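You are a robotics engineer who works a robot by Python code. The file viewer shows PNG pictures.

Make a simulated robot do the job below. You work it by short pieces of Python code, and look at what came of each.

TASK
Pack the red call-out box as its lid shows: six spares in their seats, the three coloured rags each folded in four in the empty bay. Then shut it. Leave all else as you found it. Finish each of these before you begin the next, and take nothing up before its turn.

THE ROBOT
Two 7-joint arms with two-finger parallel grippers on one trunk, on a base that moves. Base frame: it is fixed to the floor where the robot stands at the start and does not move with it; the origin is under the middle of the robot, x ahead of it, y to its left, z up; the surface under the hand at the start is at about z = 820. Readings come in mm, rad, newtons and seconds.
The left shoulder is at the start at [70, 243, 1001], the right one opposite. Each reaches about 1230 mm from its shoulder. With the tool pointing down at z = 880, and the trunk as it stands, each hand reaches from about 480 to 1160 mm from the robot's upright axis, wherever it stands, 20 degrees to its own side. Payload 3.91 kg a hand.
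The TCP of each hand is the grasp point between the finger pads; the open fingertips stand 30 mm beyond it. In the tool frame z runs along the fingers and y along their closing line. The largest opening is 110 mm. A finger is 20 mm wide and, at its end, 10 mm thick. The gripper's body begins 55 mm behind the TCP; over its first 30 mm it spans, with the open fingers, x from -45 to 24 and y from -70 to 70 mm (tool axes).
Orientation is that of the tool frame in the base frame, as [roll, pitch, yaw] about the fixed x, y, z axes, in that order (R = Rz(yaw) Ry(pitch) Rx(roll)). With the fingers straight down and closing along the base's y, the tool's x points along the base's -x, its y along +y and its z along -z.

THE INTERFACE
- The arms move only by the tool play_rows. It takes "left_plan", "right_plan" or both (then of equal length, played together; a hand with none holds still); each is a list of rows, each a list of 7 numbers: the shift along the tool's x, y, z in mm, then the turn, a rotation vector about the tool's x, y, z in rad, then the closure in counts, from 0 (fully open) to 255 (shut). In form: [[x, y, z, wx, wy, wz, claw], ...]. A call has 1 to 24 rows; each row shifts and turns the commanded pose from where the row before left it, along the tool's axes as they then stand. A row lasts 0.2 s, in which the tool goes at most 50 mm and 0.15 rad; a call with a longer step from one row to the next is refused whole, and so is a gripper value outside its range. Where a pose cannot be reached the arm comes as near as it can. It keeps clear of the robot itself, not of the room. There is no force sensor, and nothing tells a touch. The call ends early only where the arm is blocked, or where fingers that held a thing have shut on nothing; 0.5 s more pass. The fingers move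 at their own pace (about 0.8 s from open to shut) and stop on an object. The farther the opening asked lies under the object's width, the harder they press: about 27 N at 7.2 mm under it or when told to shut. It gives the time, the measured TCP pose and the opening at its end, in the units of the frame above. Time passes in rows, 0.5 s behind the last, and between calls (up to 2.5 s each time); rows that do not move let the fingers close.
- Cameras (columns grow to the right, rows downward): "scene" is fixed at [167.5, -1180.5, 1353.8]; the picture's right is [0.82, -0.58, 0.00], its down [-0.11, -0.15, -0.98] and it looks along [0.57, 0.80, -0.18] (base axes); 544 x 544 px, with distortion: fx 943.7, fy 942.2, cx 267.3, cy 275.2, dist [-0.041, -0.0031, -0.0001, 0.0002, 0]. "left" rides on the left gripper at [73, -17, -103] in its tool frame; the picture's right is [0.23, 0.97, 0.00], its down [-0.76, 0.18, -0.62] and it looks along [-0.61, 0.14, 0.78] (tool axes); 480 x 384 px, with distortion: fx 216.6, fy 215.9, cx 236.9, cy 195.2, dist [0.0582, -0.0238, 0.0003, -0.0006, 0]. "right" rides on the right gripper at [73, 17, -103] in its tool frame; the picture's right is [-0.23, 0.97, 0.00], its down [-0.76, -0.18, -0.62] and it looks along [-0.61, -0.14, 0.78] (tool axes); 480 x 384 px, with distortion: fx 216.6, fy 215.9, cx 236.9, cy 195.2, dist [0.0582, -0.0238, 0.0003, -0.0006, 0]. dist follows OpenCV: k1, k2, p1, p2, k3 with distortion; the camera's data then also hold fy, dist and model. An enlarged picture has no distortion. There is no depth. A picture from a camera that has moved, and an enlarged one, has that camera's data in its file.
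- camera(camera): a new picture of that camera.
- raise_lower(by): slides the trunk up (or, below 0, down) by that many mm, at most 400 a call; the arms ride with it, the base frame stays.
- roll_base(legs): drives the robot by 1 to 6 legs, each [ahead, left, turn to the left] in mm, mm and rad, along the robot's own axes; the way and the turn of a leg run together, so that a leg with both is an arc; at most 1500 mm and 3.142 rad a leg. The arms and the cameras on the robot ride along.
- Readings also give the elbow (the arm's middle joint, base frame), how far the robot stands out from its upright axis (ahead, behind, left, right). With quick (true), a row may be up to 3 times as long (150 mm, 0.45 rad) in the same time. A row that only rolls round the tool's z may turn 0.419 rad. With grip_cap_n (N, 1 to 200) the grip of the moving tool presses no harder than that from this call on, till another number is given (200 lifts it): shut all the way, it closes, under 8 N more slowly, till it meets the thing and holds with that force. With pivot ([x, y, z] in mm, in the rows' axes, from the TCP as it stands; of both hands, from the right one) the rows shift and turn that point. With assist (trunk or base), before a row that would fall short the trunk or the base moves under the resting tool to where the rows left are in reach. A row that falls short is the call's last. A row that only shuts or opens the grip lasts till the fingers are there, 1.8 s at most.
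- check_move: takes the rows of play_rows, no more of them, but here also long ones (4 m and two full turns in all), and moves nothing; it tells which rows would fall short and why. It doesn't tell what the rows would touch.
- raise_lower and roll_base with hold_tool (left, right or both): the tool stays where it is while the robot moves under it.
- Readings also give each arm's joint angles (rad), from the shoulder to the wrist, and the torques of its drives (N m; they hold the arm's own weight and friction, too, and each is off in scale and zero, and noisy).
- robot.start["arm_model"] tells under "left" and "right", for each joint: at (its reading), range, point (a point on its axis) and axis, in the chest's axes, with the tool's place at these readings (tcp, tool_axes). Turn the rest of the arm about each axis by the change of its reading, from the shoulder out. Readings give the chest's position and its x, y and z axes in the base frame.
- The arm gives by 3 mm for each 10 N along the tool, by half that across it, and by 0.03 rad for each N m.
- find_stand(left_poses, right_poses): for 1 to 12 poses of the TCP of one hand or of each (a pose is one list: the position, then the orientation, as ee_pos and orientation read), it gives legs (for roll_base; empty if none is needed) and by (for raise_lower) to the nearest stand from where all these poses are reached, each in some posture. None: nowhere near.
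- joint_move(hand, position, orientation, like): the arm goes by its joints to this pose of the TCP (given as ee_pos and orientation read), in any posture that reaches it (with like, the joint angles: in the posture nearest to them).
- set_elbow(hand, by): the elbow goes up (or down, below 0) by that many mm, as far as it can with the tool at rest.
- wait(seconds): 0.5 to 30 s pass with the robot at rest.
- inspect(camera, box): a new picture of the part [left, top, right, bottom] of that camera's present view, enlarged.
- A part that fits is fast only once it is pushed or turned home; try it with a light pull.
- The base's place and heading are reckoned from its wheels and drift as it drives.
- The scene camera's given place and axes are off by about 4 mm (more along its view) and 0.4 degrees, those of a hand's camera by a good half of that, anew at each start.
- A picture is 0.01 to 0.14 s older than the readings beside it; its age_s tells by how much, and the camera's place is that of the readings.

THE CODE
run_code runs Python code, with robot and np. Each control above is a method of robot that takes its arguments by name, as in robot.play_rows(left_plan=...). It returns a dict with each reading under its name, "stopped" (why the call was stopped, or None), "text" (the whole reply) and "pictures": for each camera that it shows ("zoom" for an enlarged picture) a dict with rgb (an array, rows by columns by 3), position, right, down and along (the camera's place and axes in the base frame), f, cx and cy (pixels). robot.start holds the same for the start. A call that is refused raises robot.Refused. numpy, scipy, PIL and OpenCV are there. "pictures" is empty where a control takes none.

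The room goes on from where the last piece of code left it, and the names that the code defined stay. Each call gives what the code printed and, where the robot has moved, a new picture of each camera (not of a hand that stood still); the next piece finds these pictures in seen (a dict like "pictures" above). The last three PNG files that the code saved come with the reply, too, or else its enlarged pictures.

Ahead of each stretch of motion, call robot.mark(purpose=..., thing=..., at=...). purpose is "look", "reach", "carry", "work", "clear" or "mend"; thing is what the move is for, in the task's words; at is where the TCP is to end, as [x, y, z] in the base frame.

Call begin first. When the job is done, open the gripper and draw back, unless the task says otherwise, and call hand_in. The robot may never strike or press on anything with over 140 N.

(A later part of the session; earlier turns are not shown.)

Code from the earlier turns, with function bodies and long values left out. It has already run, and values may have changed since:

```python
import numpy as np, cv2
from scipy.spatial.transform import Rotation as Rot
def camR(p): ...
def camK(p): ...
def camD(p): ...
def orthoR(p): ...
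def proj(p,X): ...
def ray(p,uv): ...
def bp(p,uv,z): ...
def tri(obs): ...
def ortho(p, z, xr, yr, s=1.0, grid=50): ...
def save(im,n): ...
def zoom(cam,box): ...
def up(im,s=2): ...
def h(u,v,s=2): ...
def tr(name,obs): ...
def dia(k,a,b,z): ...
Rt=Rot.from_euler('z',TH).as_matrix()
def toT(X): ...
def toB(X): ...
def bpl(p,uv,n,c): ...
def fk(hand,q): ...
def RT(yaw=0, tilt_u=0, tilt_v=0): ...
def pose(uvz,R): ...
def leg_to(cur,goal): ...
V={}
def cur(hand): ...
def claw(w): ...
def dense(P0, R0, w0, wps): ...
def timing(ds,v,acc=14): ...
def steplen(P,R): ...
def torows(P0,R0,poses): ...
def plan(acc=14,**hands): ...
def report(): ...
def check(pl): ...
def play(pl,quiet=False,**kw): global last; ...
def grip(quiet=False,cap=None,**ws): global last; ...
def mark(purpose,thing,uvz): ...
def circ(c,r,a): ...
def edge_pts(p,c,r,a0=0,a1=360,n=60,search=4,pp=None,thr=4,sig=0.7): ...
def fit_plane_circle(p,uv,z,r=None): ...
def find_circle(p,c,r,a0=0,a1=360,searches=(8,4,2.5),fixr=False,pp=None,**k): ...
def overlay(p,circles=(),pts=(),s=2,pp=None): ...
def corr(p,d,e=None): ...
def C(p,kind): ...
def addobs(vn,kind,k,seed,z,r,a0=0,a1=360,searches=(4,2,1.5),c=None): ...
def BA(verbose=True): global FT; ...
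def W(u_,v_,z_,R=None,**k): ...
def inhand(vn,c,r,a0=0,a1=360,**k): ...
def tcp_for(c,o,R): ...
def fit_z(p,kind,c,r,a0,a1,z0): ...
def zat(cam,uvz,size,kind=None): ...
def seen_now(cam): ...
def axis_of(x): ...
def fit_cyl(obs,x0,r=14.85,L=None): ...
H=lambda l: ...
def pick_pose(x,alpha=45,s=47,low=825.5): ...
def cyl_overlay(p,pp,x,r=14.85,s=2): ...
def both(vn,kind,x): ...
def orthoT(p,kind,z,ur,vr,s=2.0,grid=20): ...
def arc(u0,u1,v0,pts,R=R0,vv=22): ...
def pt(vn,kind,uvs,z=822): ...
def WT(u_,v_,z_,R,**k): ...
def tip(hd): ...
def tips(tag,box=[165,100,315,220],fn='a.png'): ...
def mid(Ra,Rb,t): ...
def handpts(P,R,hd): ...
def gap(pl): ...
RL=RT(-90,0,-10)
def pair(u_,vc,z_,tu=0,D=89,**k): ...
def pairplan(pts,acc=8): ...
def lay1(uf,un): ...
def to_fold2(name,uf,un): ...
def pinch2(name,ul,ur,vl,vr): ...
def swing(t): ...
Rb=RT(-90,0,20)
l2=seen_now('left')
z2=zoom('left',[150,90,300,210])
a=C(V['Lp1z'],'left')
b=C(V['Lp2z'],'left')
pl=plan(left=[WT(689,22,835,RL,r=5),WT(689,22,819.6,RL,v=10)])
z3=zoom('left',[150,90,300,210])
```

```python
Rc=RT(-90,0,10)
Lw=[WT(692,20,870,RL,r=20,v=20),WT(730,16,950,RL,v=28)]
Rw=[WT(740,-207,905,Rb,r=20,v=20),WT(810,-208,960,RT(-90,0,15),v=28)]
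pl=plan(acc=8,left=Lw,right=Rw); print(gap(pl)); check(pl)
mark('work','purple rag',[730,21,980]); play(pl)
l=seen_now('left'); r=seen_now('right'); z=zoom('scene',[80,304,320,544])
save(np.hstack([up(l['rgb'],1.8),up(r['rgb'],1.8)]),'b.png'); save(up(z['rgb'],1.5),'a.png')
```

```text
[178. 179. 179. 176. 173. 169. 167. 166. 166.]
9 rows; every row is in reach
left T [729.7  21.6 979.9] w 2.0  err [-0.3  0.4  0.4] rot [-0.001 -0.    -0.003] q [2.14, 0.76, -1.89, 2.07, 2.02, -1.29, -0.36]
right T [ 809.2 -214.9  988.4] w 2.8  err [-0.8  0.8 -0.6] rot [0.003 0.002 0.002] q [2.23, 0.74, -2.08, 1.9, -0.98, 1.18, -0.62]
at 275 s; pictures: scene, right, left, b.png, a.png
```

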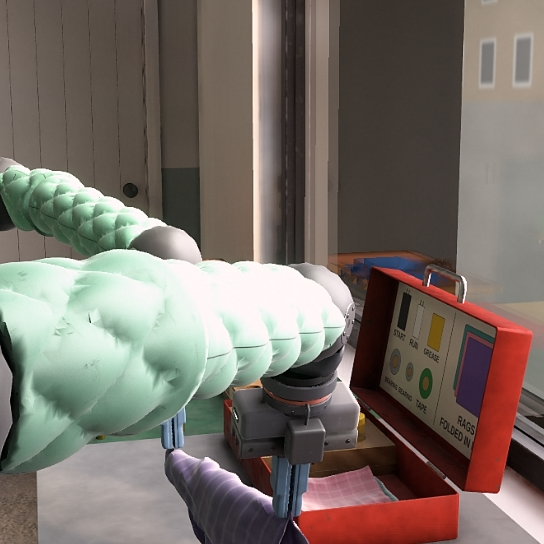

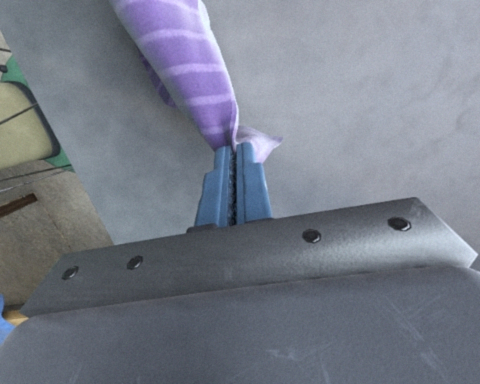

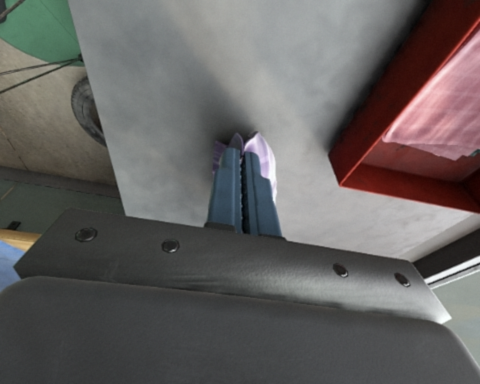

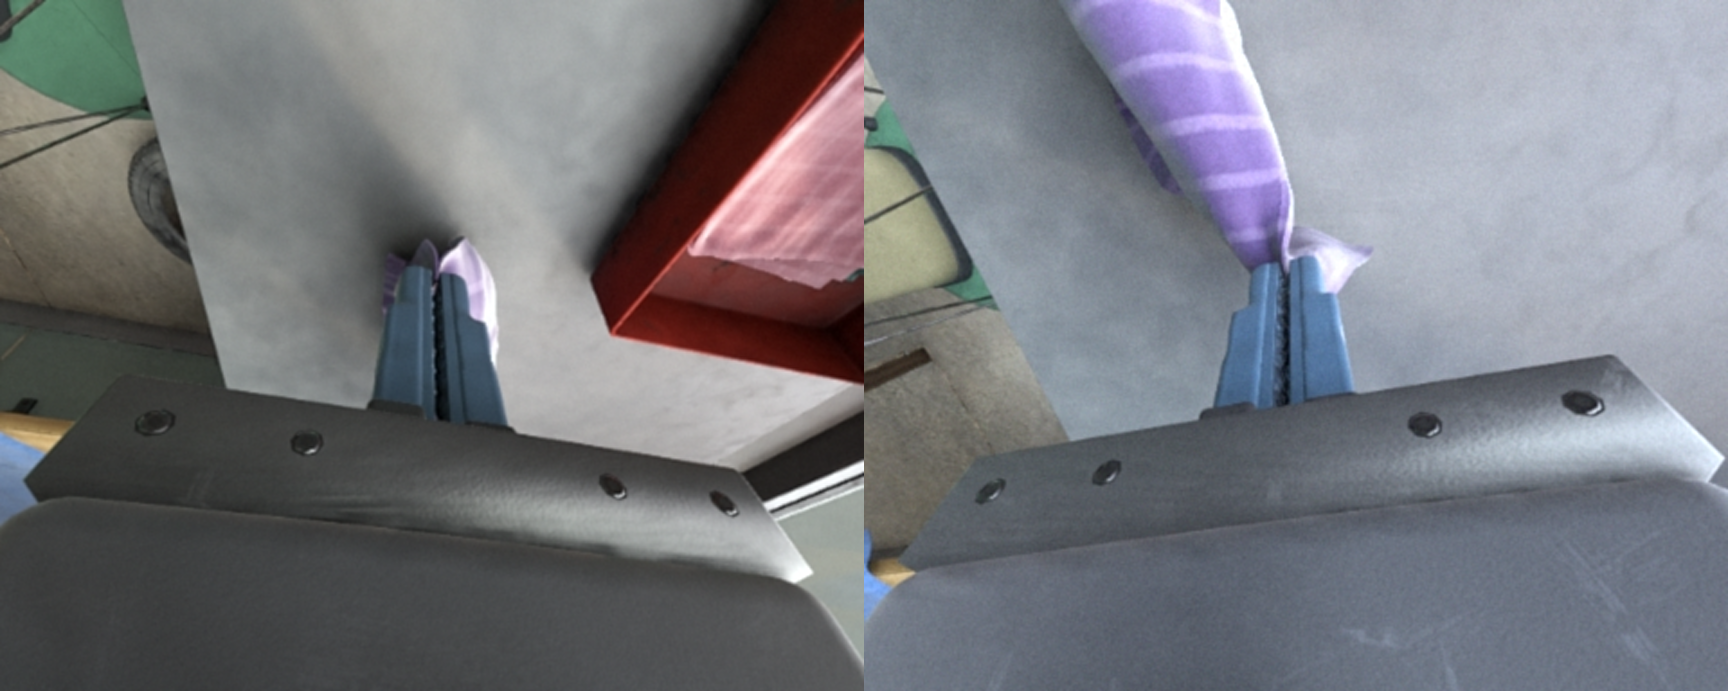

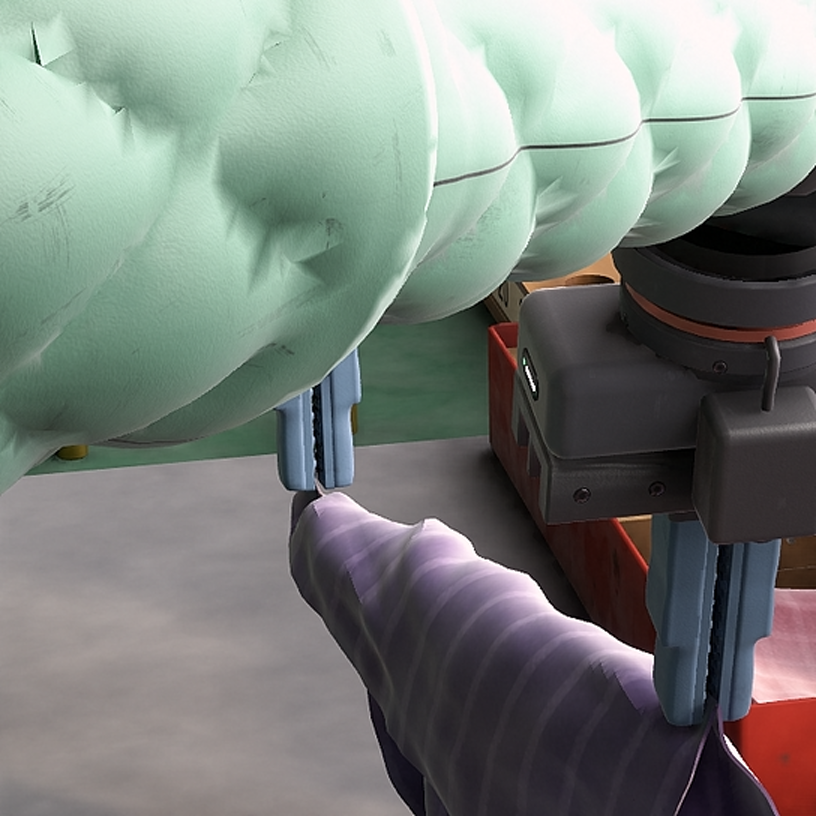

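```python
Lw=[WT(780,12,1025,RL,r=25,v=24),WT(815,12,1068,RL,v=20)]
Rw=[WT(877,-208,1028,Rc,r=25,v=24),WT(922,-205,1068,Rc,v=20)]
pl=plan(acc=7,left=Lw,right=Rw); print(gap(pl)); check(pl)
mark('work','purple rag',[815,17,1098]); play(pl)
l=seen_now('left'); r=seen_now('right'); z=zoom('scene',[130,284,390,544])
save(np.hstack([up(l['rgb'],1.8),up(r['rgb'],1.8)]),'b.png'); save(up(z['rgb'],1.5),'a.png')
```

```text
[166. 165. 162. 159. 156. 153. 152. 152. 152. 152. 152.]
11 rows; every row is in reach
left T [ 815.2   17.5 1096.9] w 2.0  err [ 0.2  0.3 -0.6] rot [-0.001 -0.    -0.003] q [2.18, 0.66, -1.82, 1.78, 2.14, -1.46, -0.52]
right T [ 921.3 -209.8 1096.3] w 2.8  err [-0.7  0.5 -1.2] rot [0.    0.004 0.003] q [2.24, 0.56, -2.04, 1.51, -0.9, 1.42, -0.78]
at 278 s; pictures: scene, right, left, b.png, a.png
```

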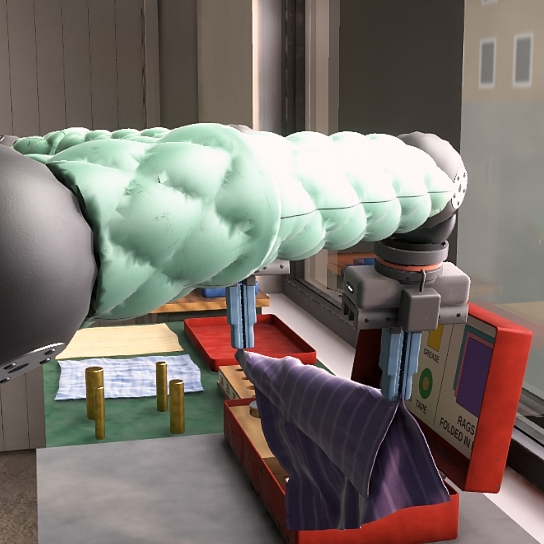

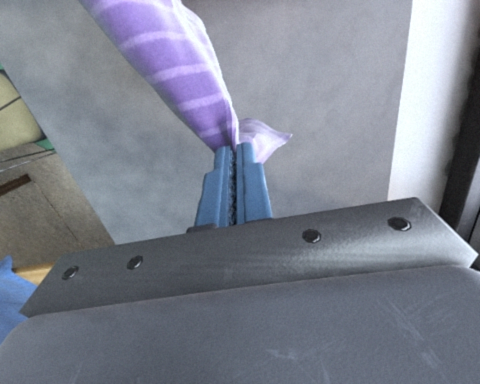

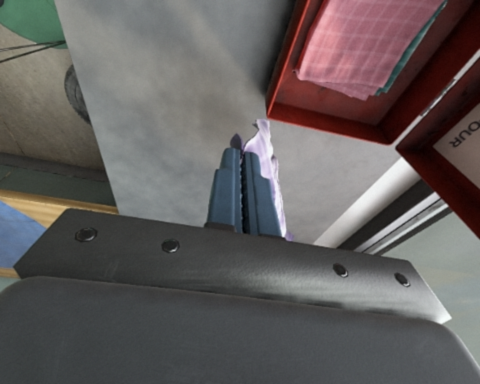

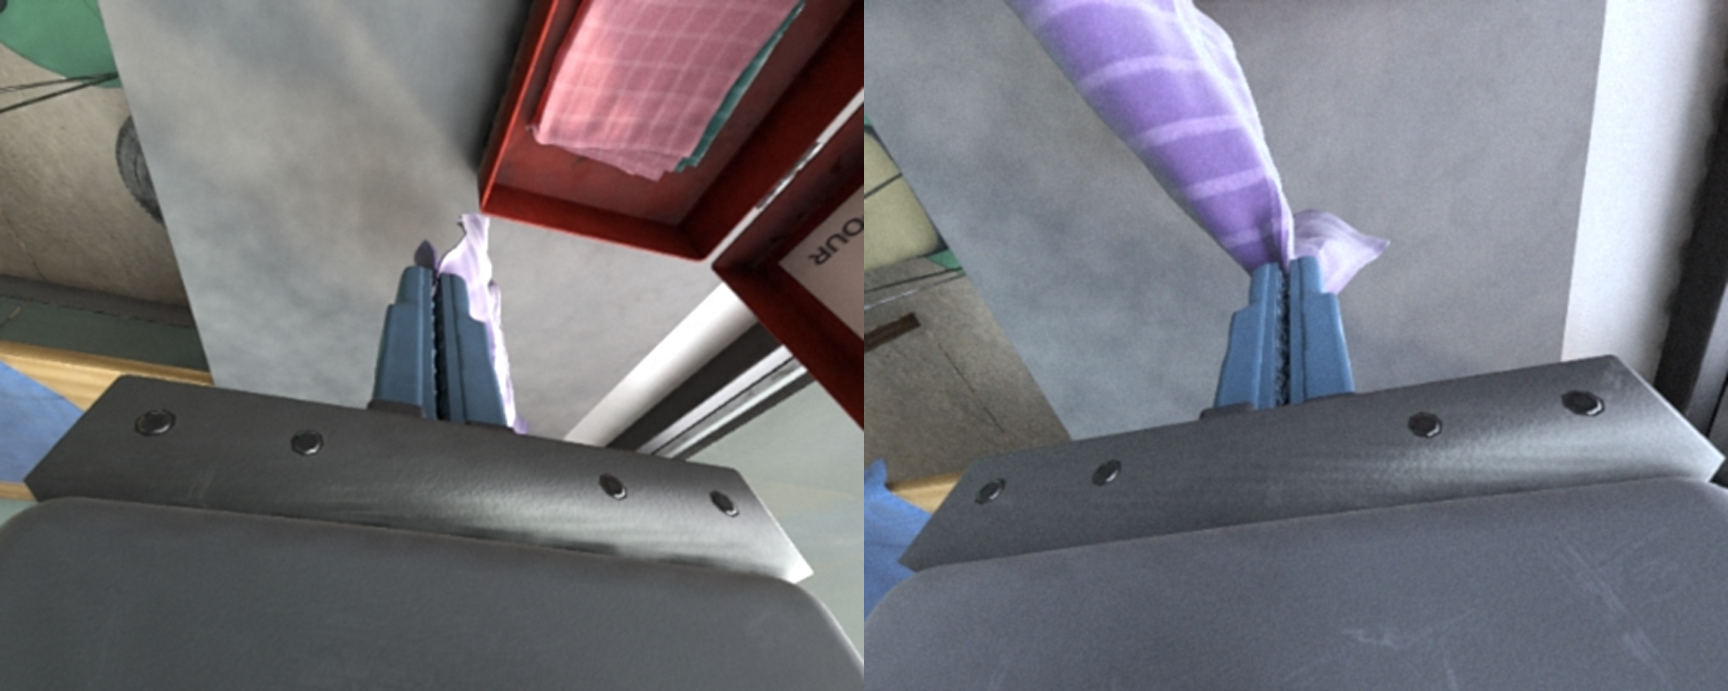

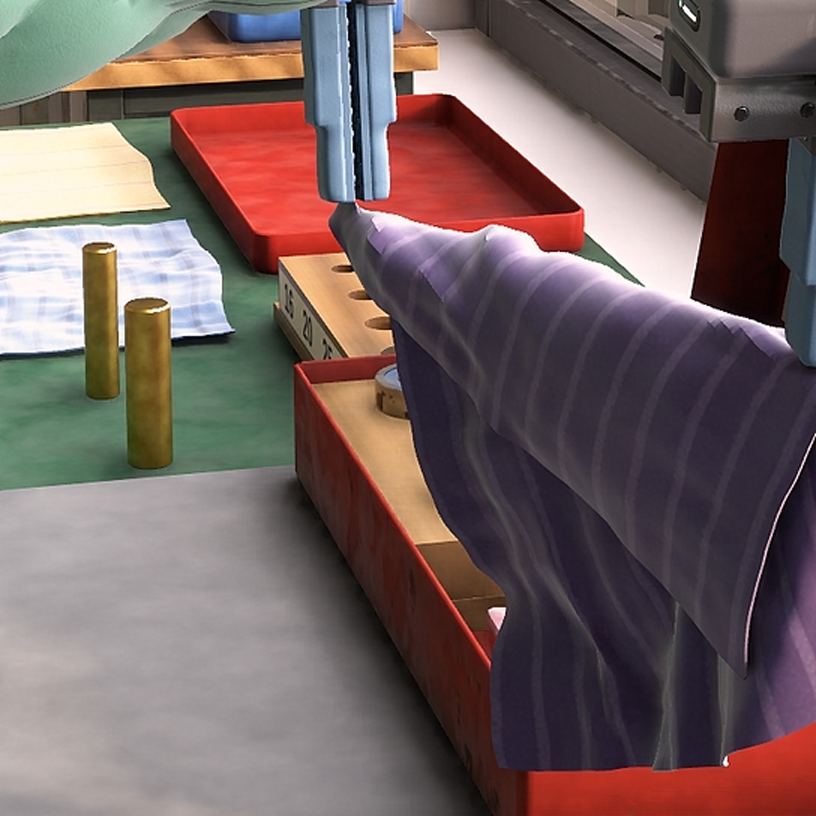

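```python
d=np.array([-0.895,-0.446]); L0=np.array([815,12.]); R0_=np.array([922,-205.])
pts=[(25,1042,20,20),(80,1005,30,20),(150,945,30,20),(212,878,25,18),(247,829,0,12)]
Lw=[WT(*(L0+d*s),z_,RL,r=r,v=v_) for s,z_,r,v_ in pts]
Rw=[WT(*(R0_+d*s),z_+(10 if i==4 else 3 if i==3 else 0),Rc,r=r,v=v_) for i,(s,z_,r,v_) in enumerate(pts)]
pl=plan(acc=6,left=Lw,right=Rw); print(gap(pl)); check(pl)
mark('work','purple rag',[594,-93,858]); play(pl)
l=seen_now('left'); r=seen_now('right')
save(np.hstack([up(l['rgb'],1.8),up(r['rgb'],1.8)]),'b.png')
save(np.vstack([orthoT(l,'left',823,(560,880),(-380,0),s=2.2),orthoT(r,'right',823,(560,880),(-380,0),s=2.2)]),'a.png')
```

```text
[152. 152. 152. 152. 152. 152. 152. 152. 152. 152. 152. 152. 152. 152.
 153. 153. 153. 153. 154. 154. 154. 155. 155.]
23 rows; every row is in reach
left T [593.5 -92.4 858.2] w 2.0  err [-0.4  0.5 -0.3] rot [-0.001 -0.    -0.005] q [2.08, 0.53, -1.97, 2.32, 1.8, -1.02, 0.09]
right T [ 699.8 -319.4  867.5] w 2.8  err [-1.1  1.  -1. ] rot [0.001 0.004 0.003] q [2.2, 1.01, -2.18, 2.2, -1.26, 1.18, -0.53]
at 284 s; pictures: scene, right, left, b.png, a.png
```

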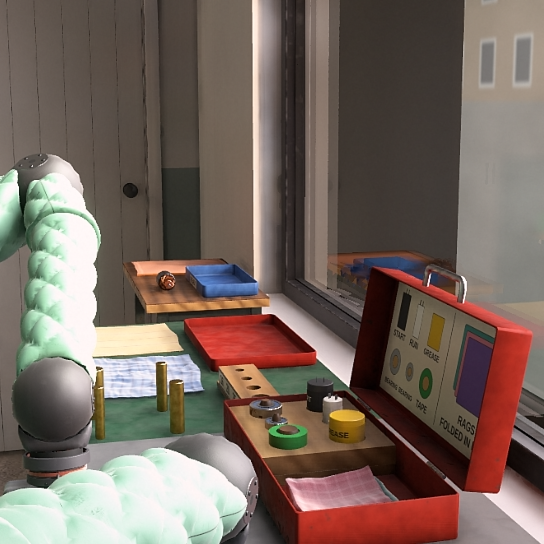

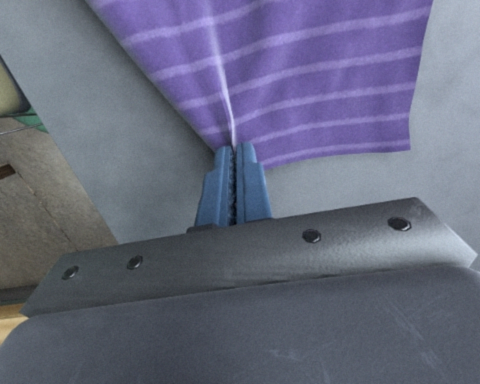

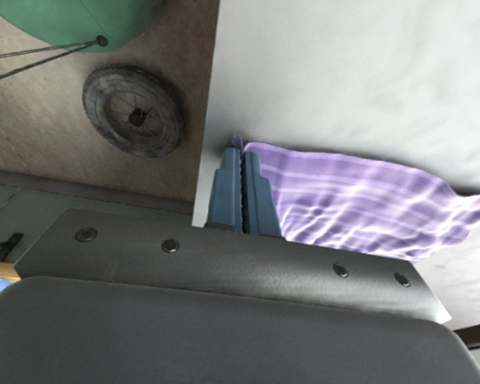

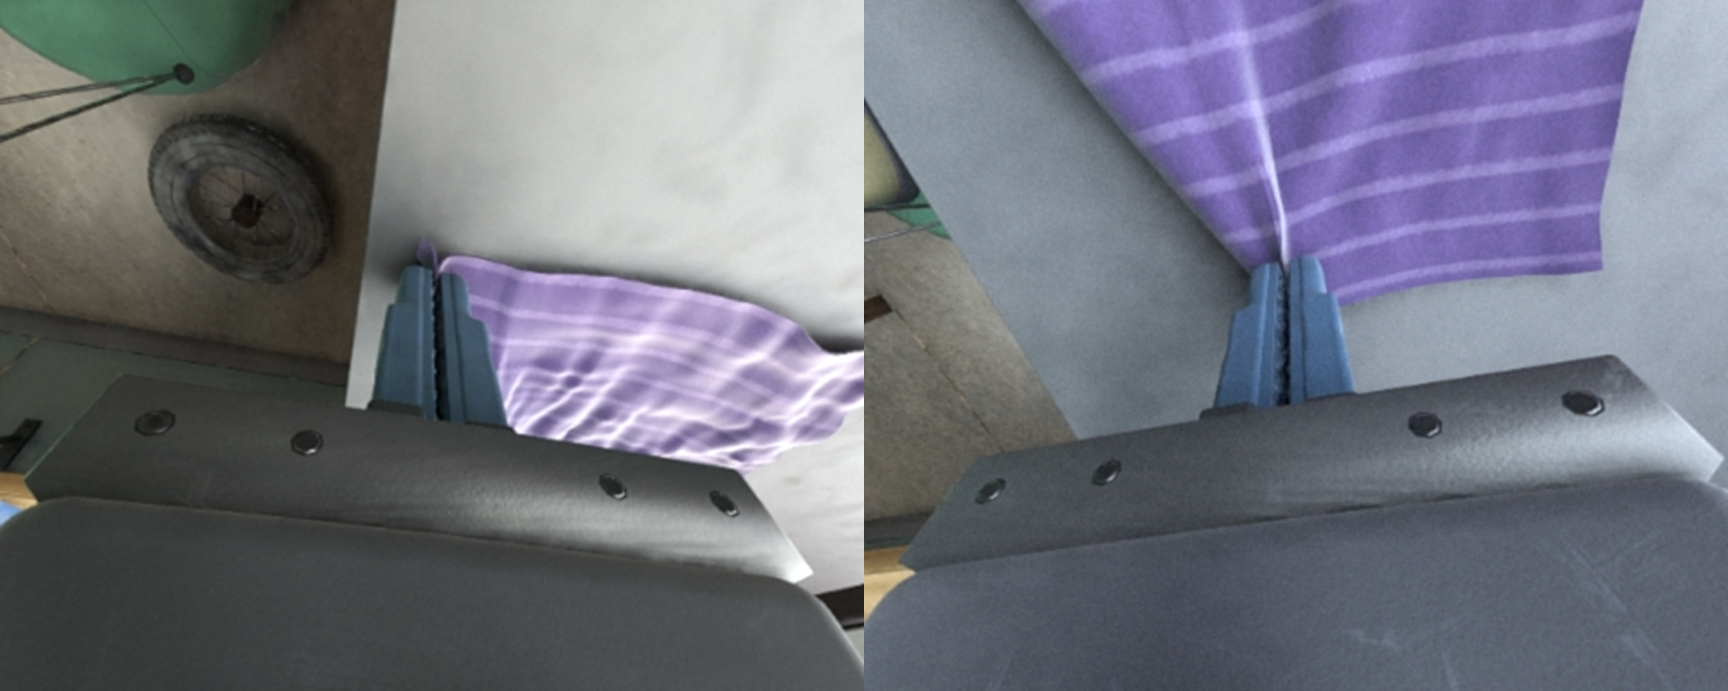

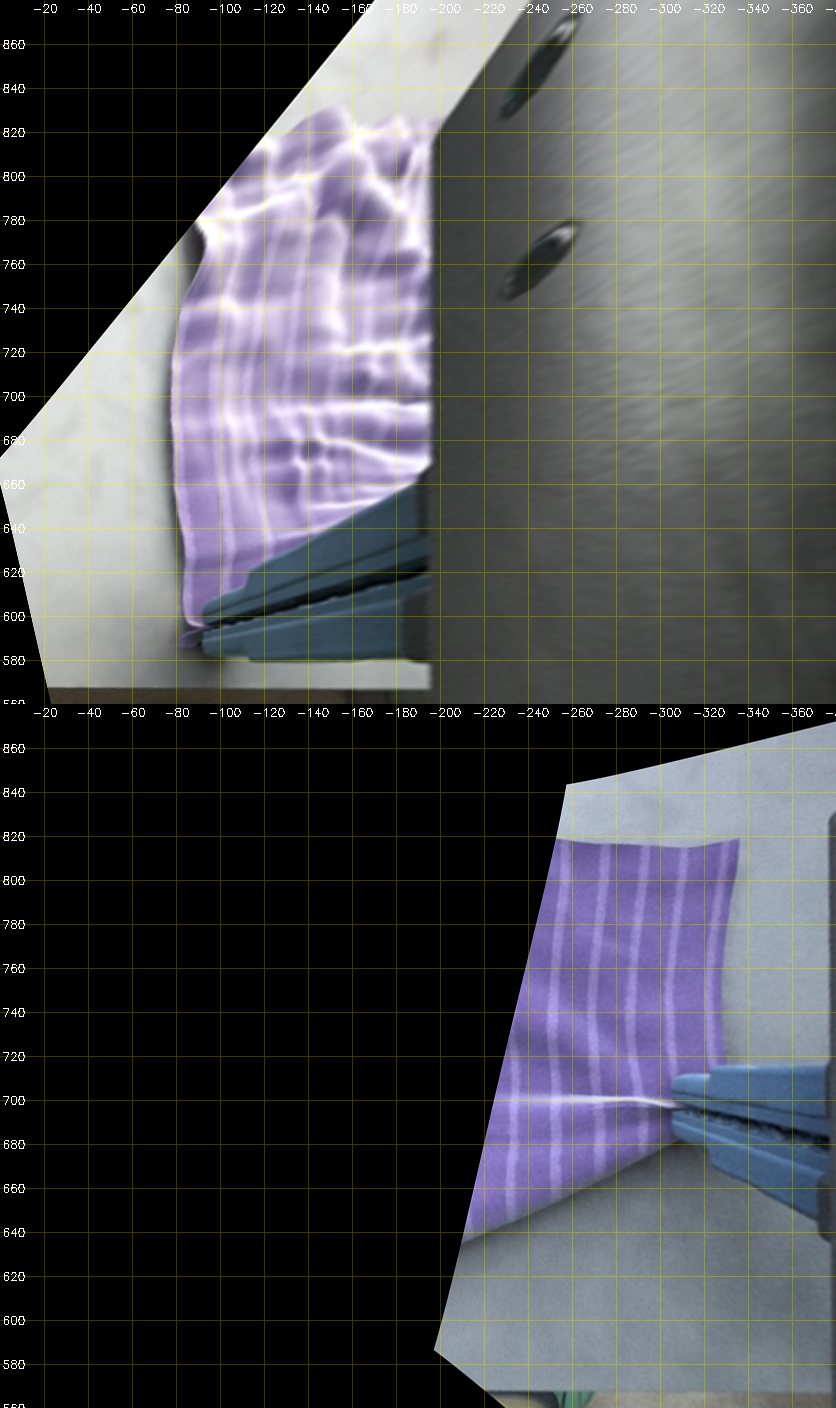

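```python
pl=plan(acc=10,left=[WT(594,-98,832,RL,w=16,v=5,r=1),WT(598,-96,862,RL,w=26,r=20),WT(650,-88,915,RL,w=28,r=30),WT(702,-88,915,RL,w=28)]); print(gap(pl))
mark('reach','purple rag',[702,-83,945]); play(pl)
l=seen_now('left'); V['Lp3']=l
zl=zoom('left',[90,90,390,210]); V['Lp3z']=zl
save(orthoT(l,'left',823,(550,870),(-260,-20),s=3.5,grid=10),'a.png'); save(up(zl['rgb'],2.5),'b.png')
```

```text
[153. 150. 147. 143. 139. 133. 128. 126. 126.]
left T [701.9 -82.2 944.3] w 27.5  err [-0.1  0.5 -0.2] rot [ 0.002  0.004 -0.006] q [2.11, 0.57, -1.89, 2.08, 1.99, -1.18, -0.19]
right T [ 699.6 -318.8  867.7] w 2.8  err [-1.4  1.6 -0.8] rot [0.001 0.004 0.003] q [2.2, 1.01, -2.18, 2.21, -1.26, 1.18, -0.53]
at 286 s; pictures: scene, left, a.png, b.png
```

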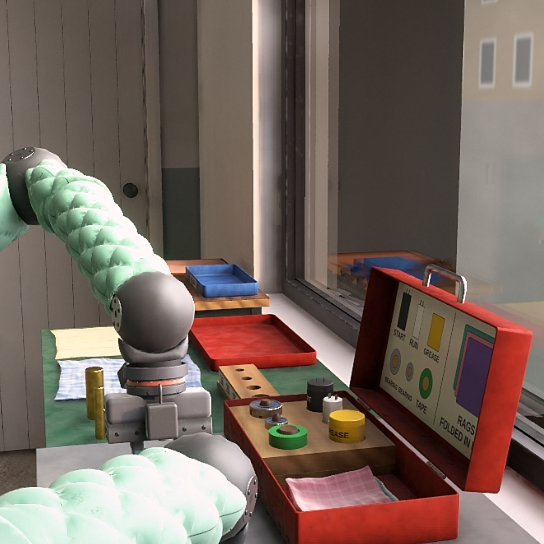

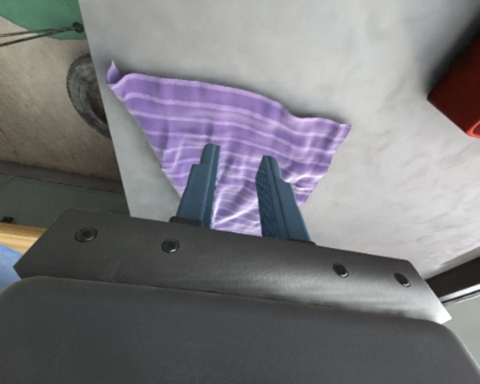

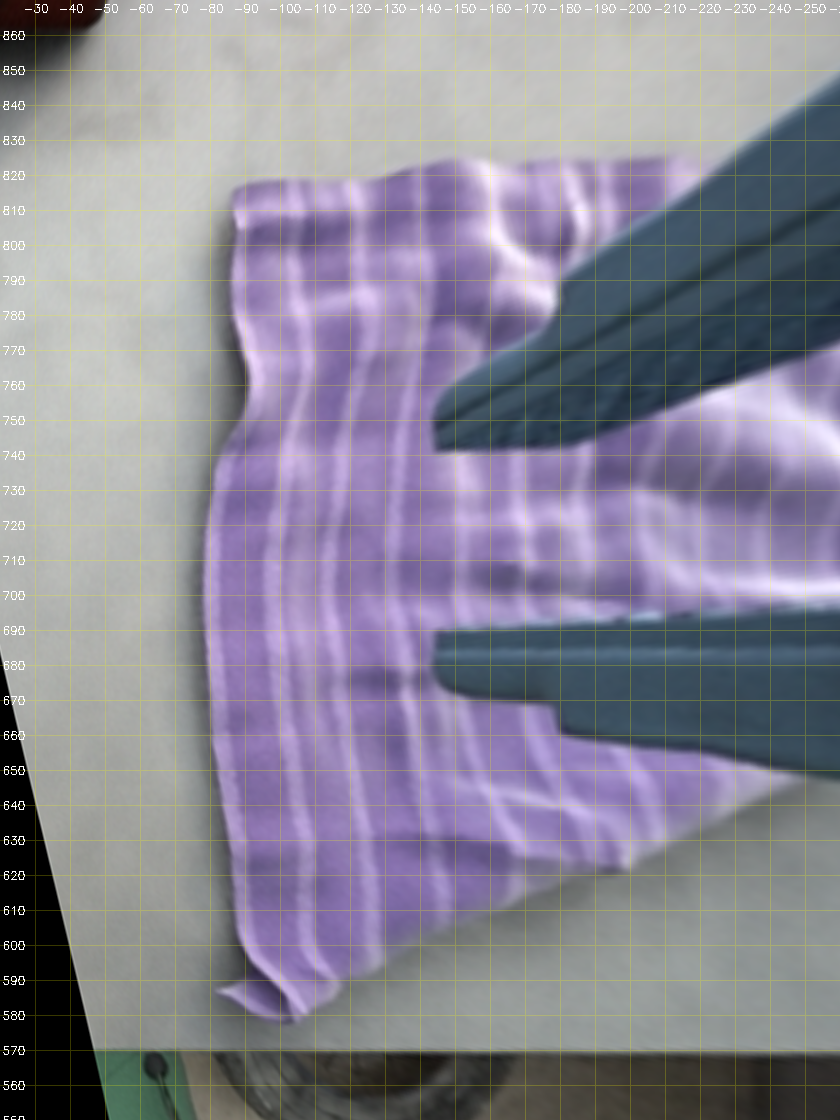

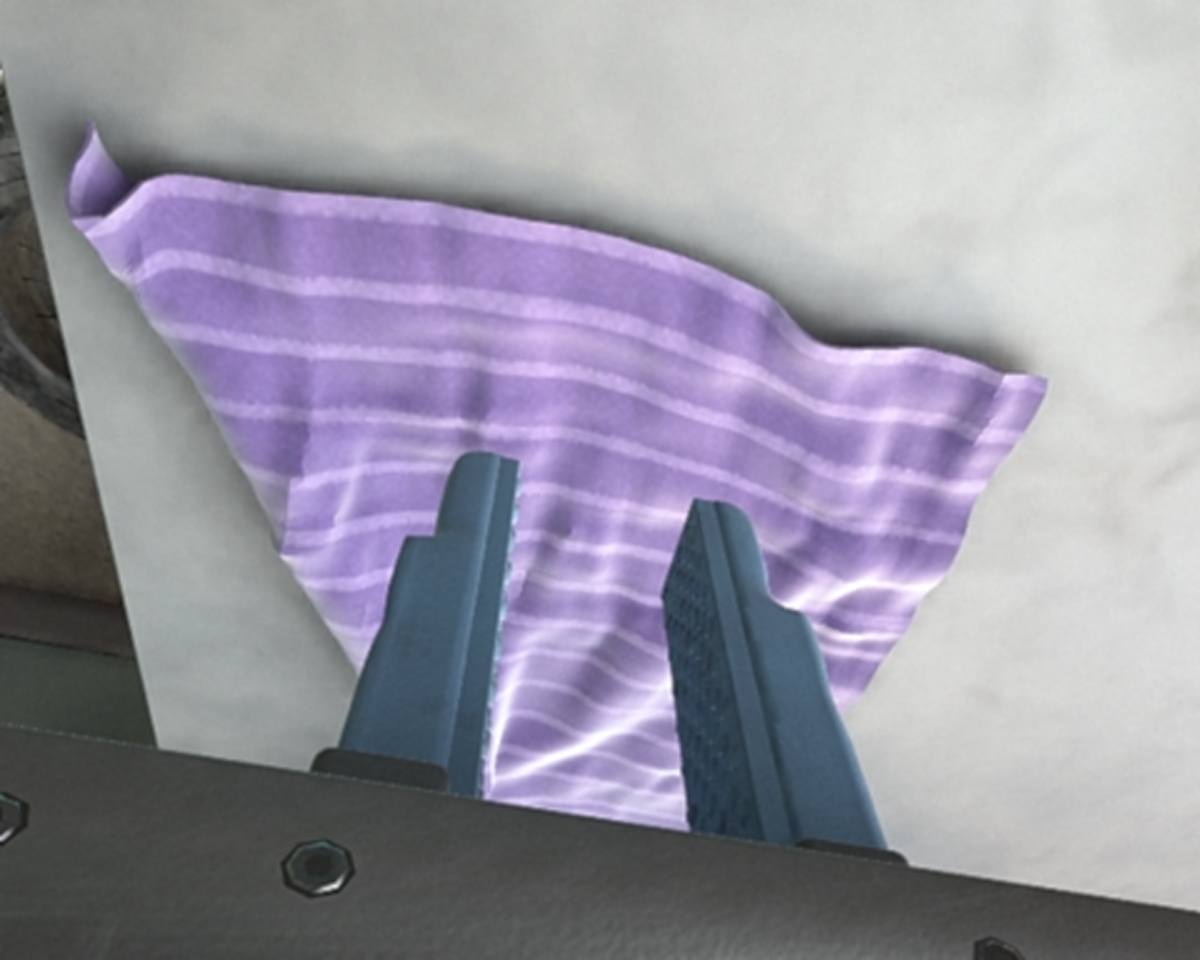

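```python
pl=plan(left=[WT(695,-93,842,RL,r=8),WT(695,-93,819.6,RL,v=10)]); print(gap(pl))
mark('reach','purple rag',[695,-88,850]); play(pl)
mark('work','purple rag',[695,-88,850]); grip(left=0)
z3=zoom('left',[140,80,330,232]); save(up(z3['rgb'],2),'a.png')
```

```text
[124. 120. 119. 121. 124. 127. 129.]
left T [694.1 -87.3 852.6] w 27.5  err [-0.9  0.5  3.5] rot [-0.     0.    -0.005] q [2.02, 0.54, -1.97, 2.13, 1.84, -1.07, -0.12]
right T [ 699.  -318.9  868.1] w 2.8  err [-2.   1.5 -0.4] rot [0.001 0.004 0.003] q [2.2, 1.01, -2.18, 2.21, -1.26, 1.18, -0.53]
left T [694.5 -87.6 852.6] w 2.5  err [-0.5  0.2  3.5] rot [ 0.006 -0.    -0.003] q [2.02, 0.54, -1.97, 2.12, 1.84, -1.07, -0.12]
right T [ 699.4 -318.8  867.8] w 2.8  err [-1.5  1.5 -0.7] rot [0.001 0.004 0.003] q [2.2, 1.01, -2.18, 2.2, -1.26, 1.18, -0.53]
at 293 s; pictures: scene, left, a.png
```

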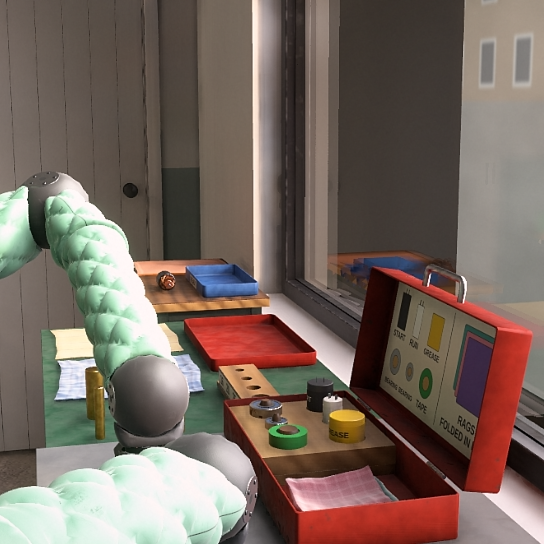

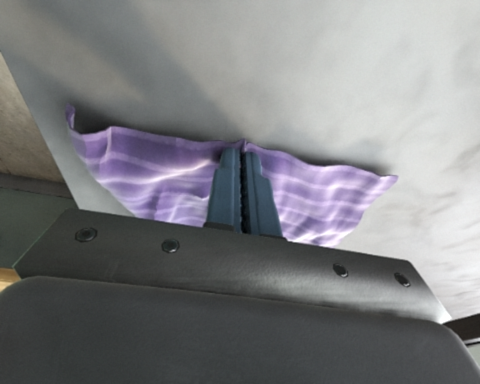

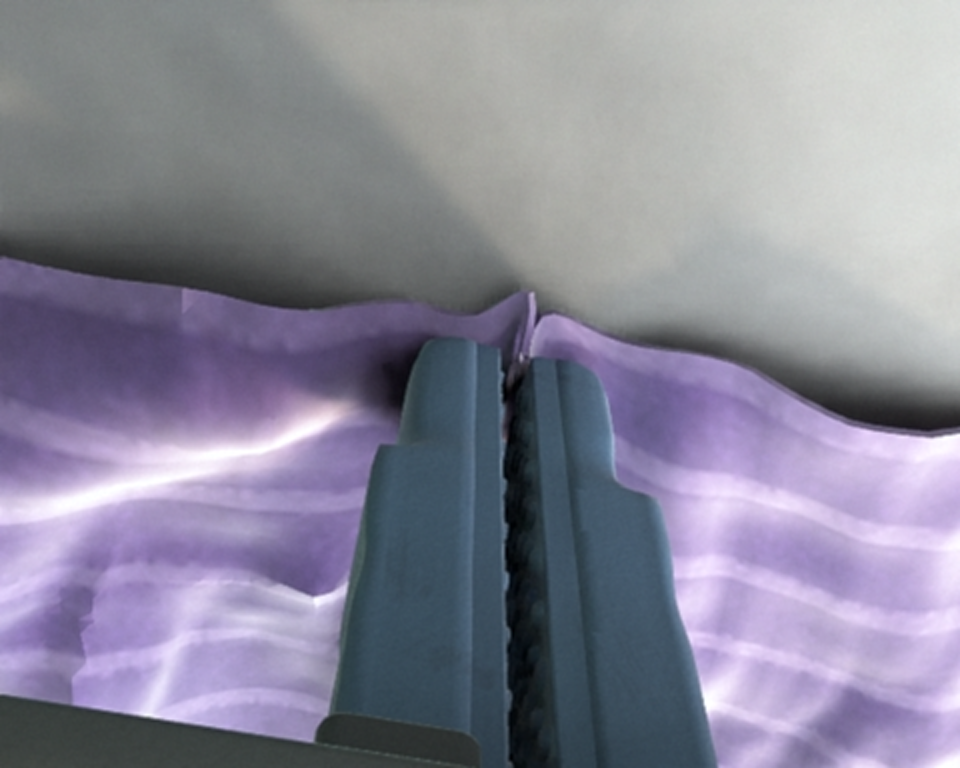

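```python
D=224
def sw(th,cu,cv,z_,tl,**k):
    t=np.radians(th); e=np.array([-np.sin(t),np.cos(t)])*D/2
    Rl=RT(th-90,0,0) if tl==0 else Rt@Rot.from_euler('z',t).as_matrix()@Rt.T@RT(-90,0,-tl)
    Rr=RT(th-90,0,0) if tl==0 else Rt@Rot.from_euler('z',t).as_matrix()@Rt.T@RT(-90,0,tl)
    return WT(cu+e[0],cv+e[1],z_,Rl,**k),WT(cu-e[0],cv-e[1],z_,Rr,**k)
pts=[sw(1,698,-204,880,10,r=20,v=22),sw(3,700,-200,955,8,r=20,v=24),sw(22,704,-182,972,6,r=20,v=24),sw(45,708,-160,974,4,r=20,v=24),sw(68,711,-137,972,2,r=20,v=24),sw(90,714,-118,965,0,v=20)]
pl=pairplan(pts,acc=7); print(gap(pl)); check(pl)
assert gap(pl).min()>20
mark('work','purple rag',[602,-118,995]); play(pl)
l=seen_now('left'); r=seen_now('right'); z=zoom('scene',[30,284,350,544])
save(np.hstack([up(l['rgb'],1.8),up(r['rgb'],1.8)]),'b.png'); save(up(z['rgb'],1.5),'a.png')
```

```text
[130. 129. 128. 126. 124. 121. 118. 114. 110. 108. 106. 104. 102.  99.
  97.  96.  95.  93.  91.  89.  87.  86.  85.  83.  81.  80.  79.  80.
  80.  80.]
30 rows; every row is in reach
left T [ 601.2 -117.   994. ] w 2.5  err [-0.8  1.  -1. ] rot [-0.     0.003 -0.009] q [2.48, 0.36, -2.07, 2.18, 2.27, -1.09, 1.41]
right T [ 824.4 -116.2  994.5] w 2.5  err [-1.6  1.8 -0.5] rot [-0.     0.003 -0.002] q [2.08, 0.53, -1.86, 1.78, -1.15, 1.46, -1.97]
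at 300 s; pictures: scene, right, left, b.png, a.png
```

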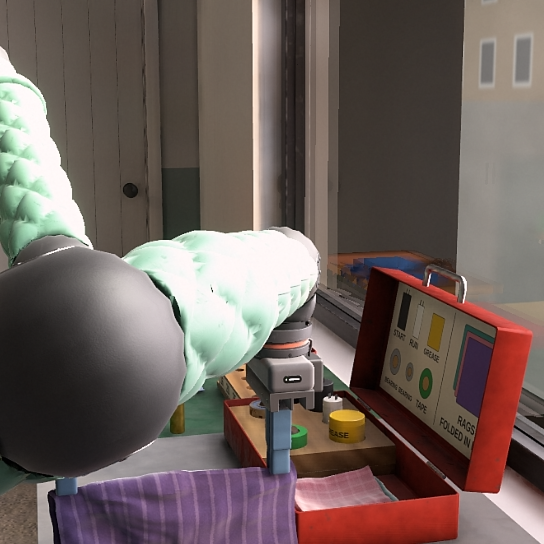

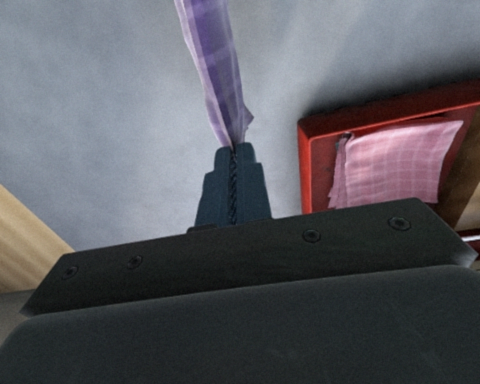

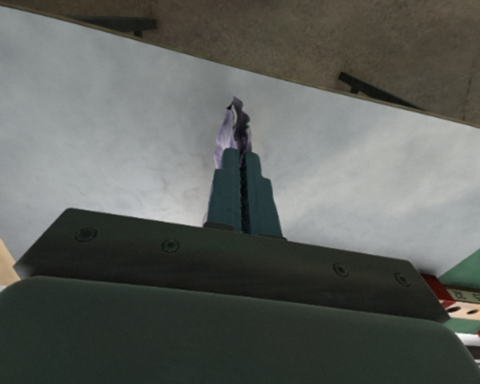

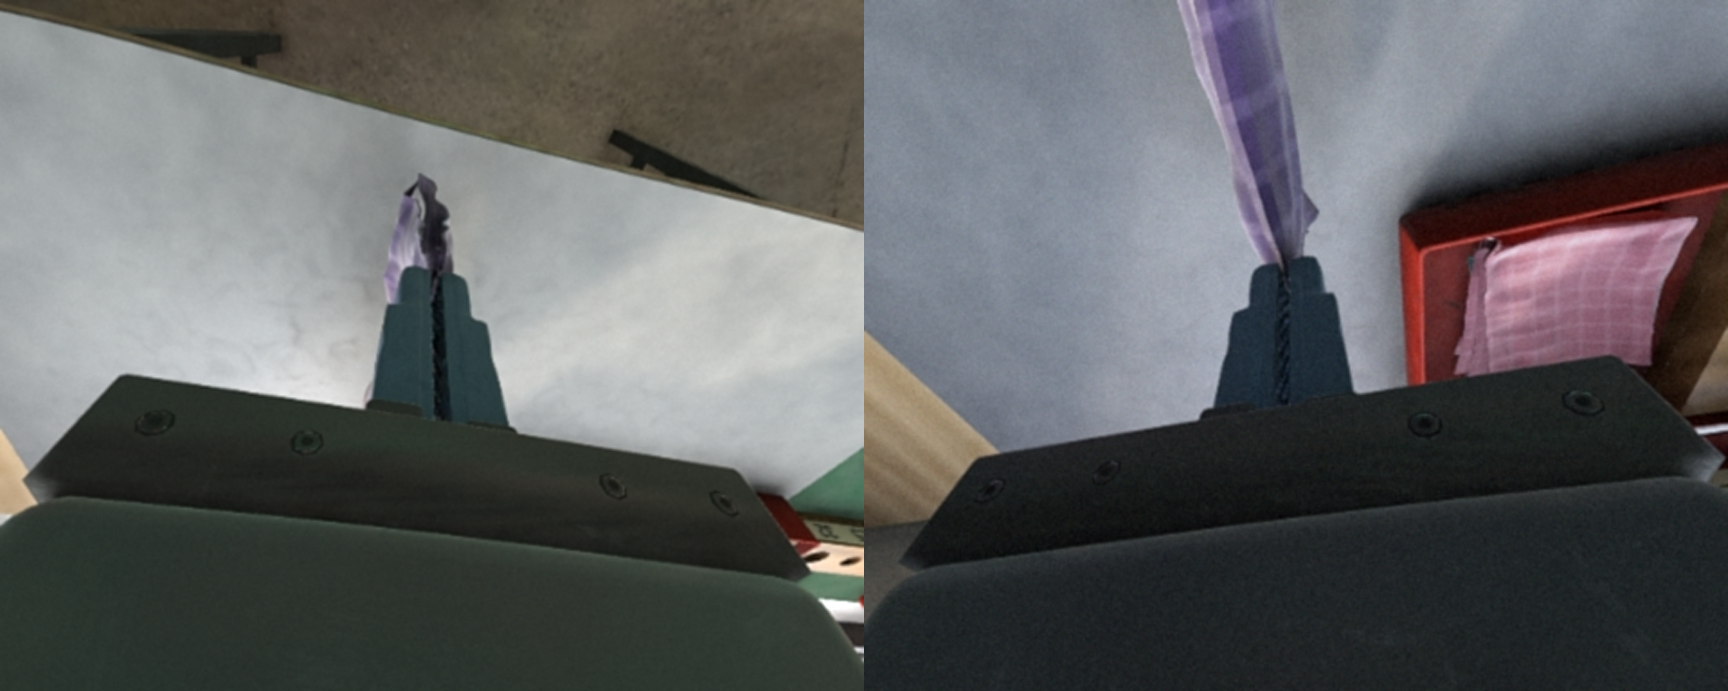

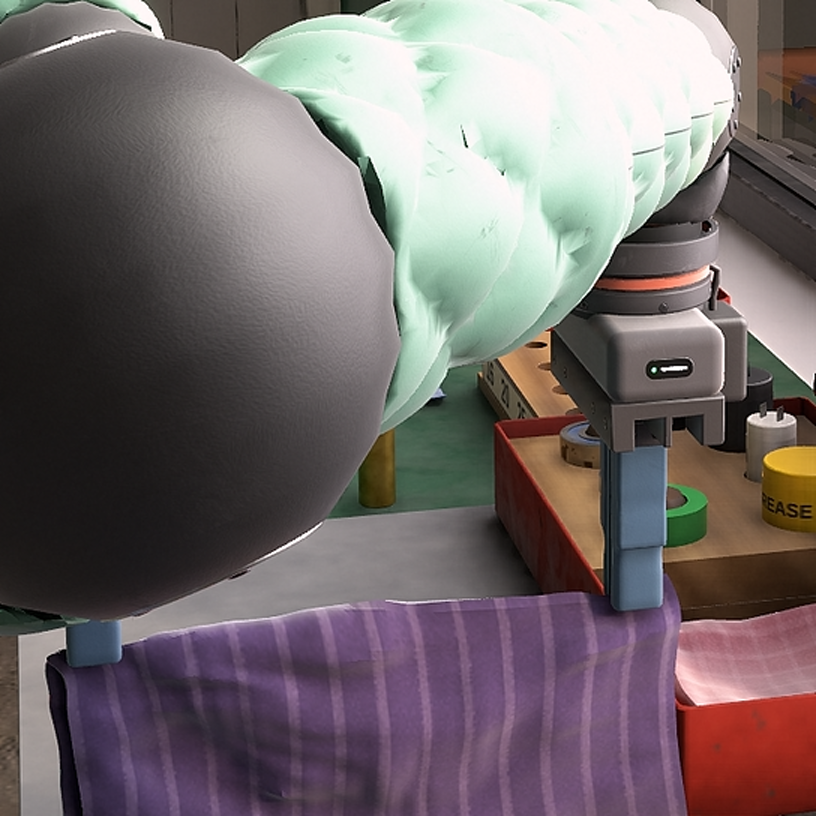

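```python
za=zoom('left',[195,85,285,157]); zb=zoom('right',[190,85,280,157])
save(np.hstack([up(za['rgb'],2),up(zb['rgb'],2)]),'a.png')
```

```text
at 300 s; pictures: a.png
```

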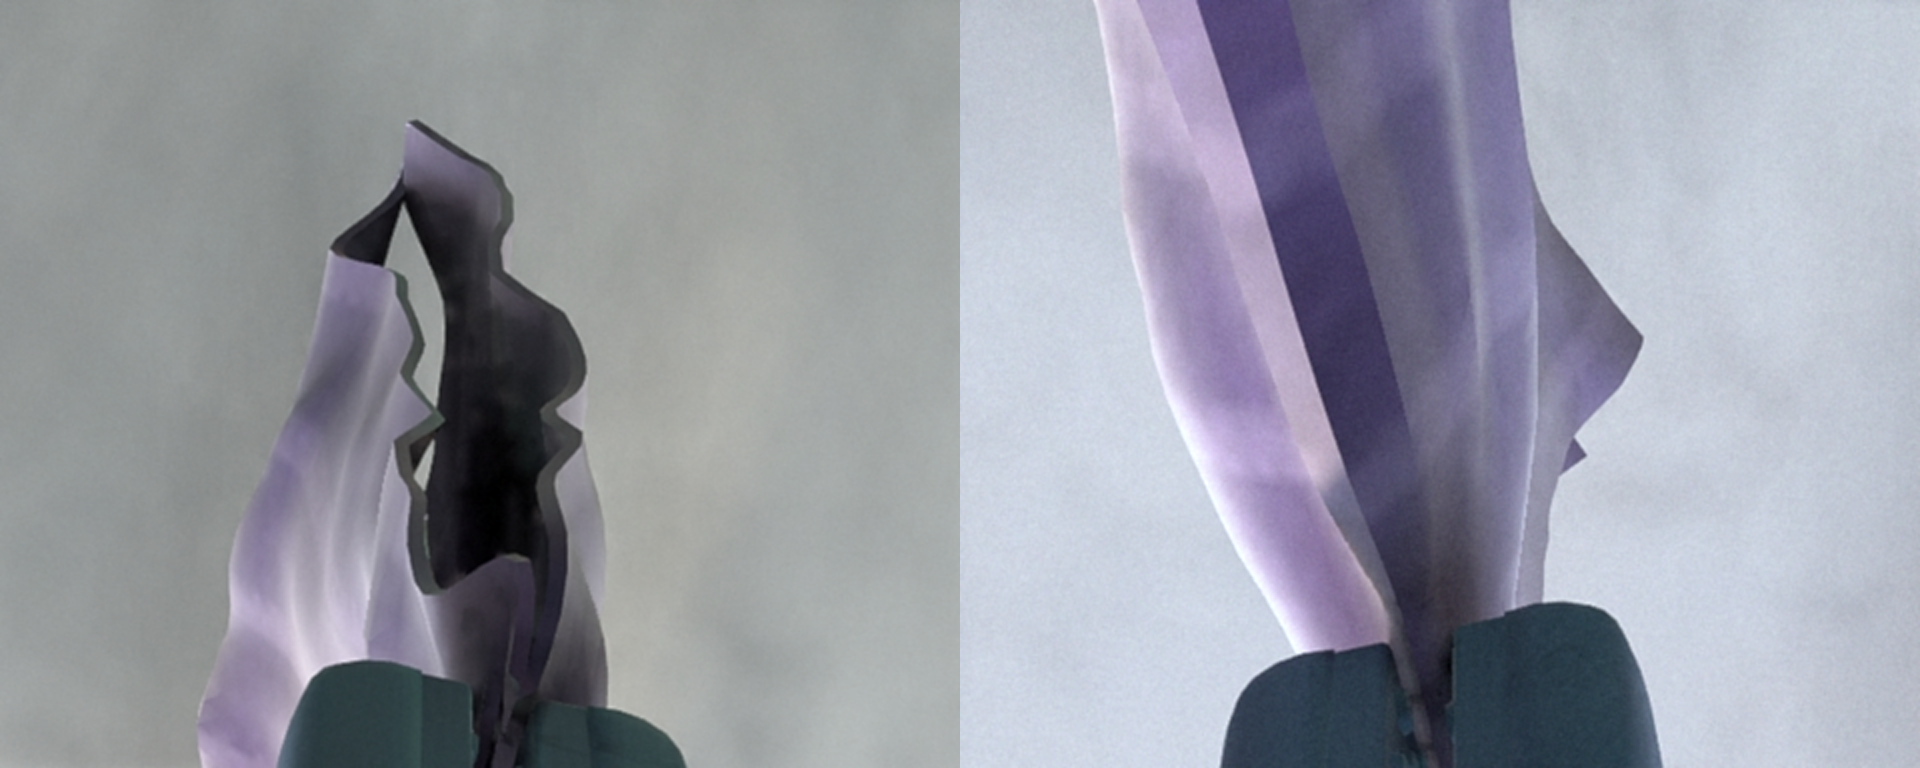

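```python
pl=lay1(602,826); print(gap(pl)); check(pl)
mark('work','purple rag',[602,76,857]); play(pl)
l=seen_now('left'); r=seen_now('right')
save(np.hstack([orthoT(l,'left',823,(560,880),(-100,120),3),orthoT(r,'right',823,(560,880),(-100,120),3)]),'a.png')
```

```text
[80. 80. 80. 80. 80. 80. 80. 80. 80. 80. 80. 80. 80. 80. 80. 80. 80. 80.
 80.]
19 rows; every row is in reach
left T [601.8  77.4 856.1] w 2.5  err [-0.2  1.6 -0.9] rot [ 0.002  0.003 -0.007] q [2.22, 0.92, -2.19, 2.42, 1.84, -1.0, 1.31]
right T [824.7  77.1 856. ] w 2.8  err [-1.3  1.4 -1. ] rot [ 0.    -0.    -0.002] q [1.96, 0.09, -1.96, 1.56, -1.23, 1.49, -1.8]
at 305 s; pictures: scene, right, left, a.png
```

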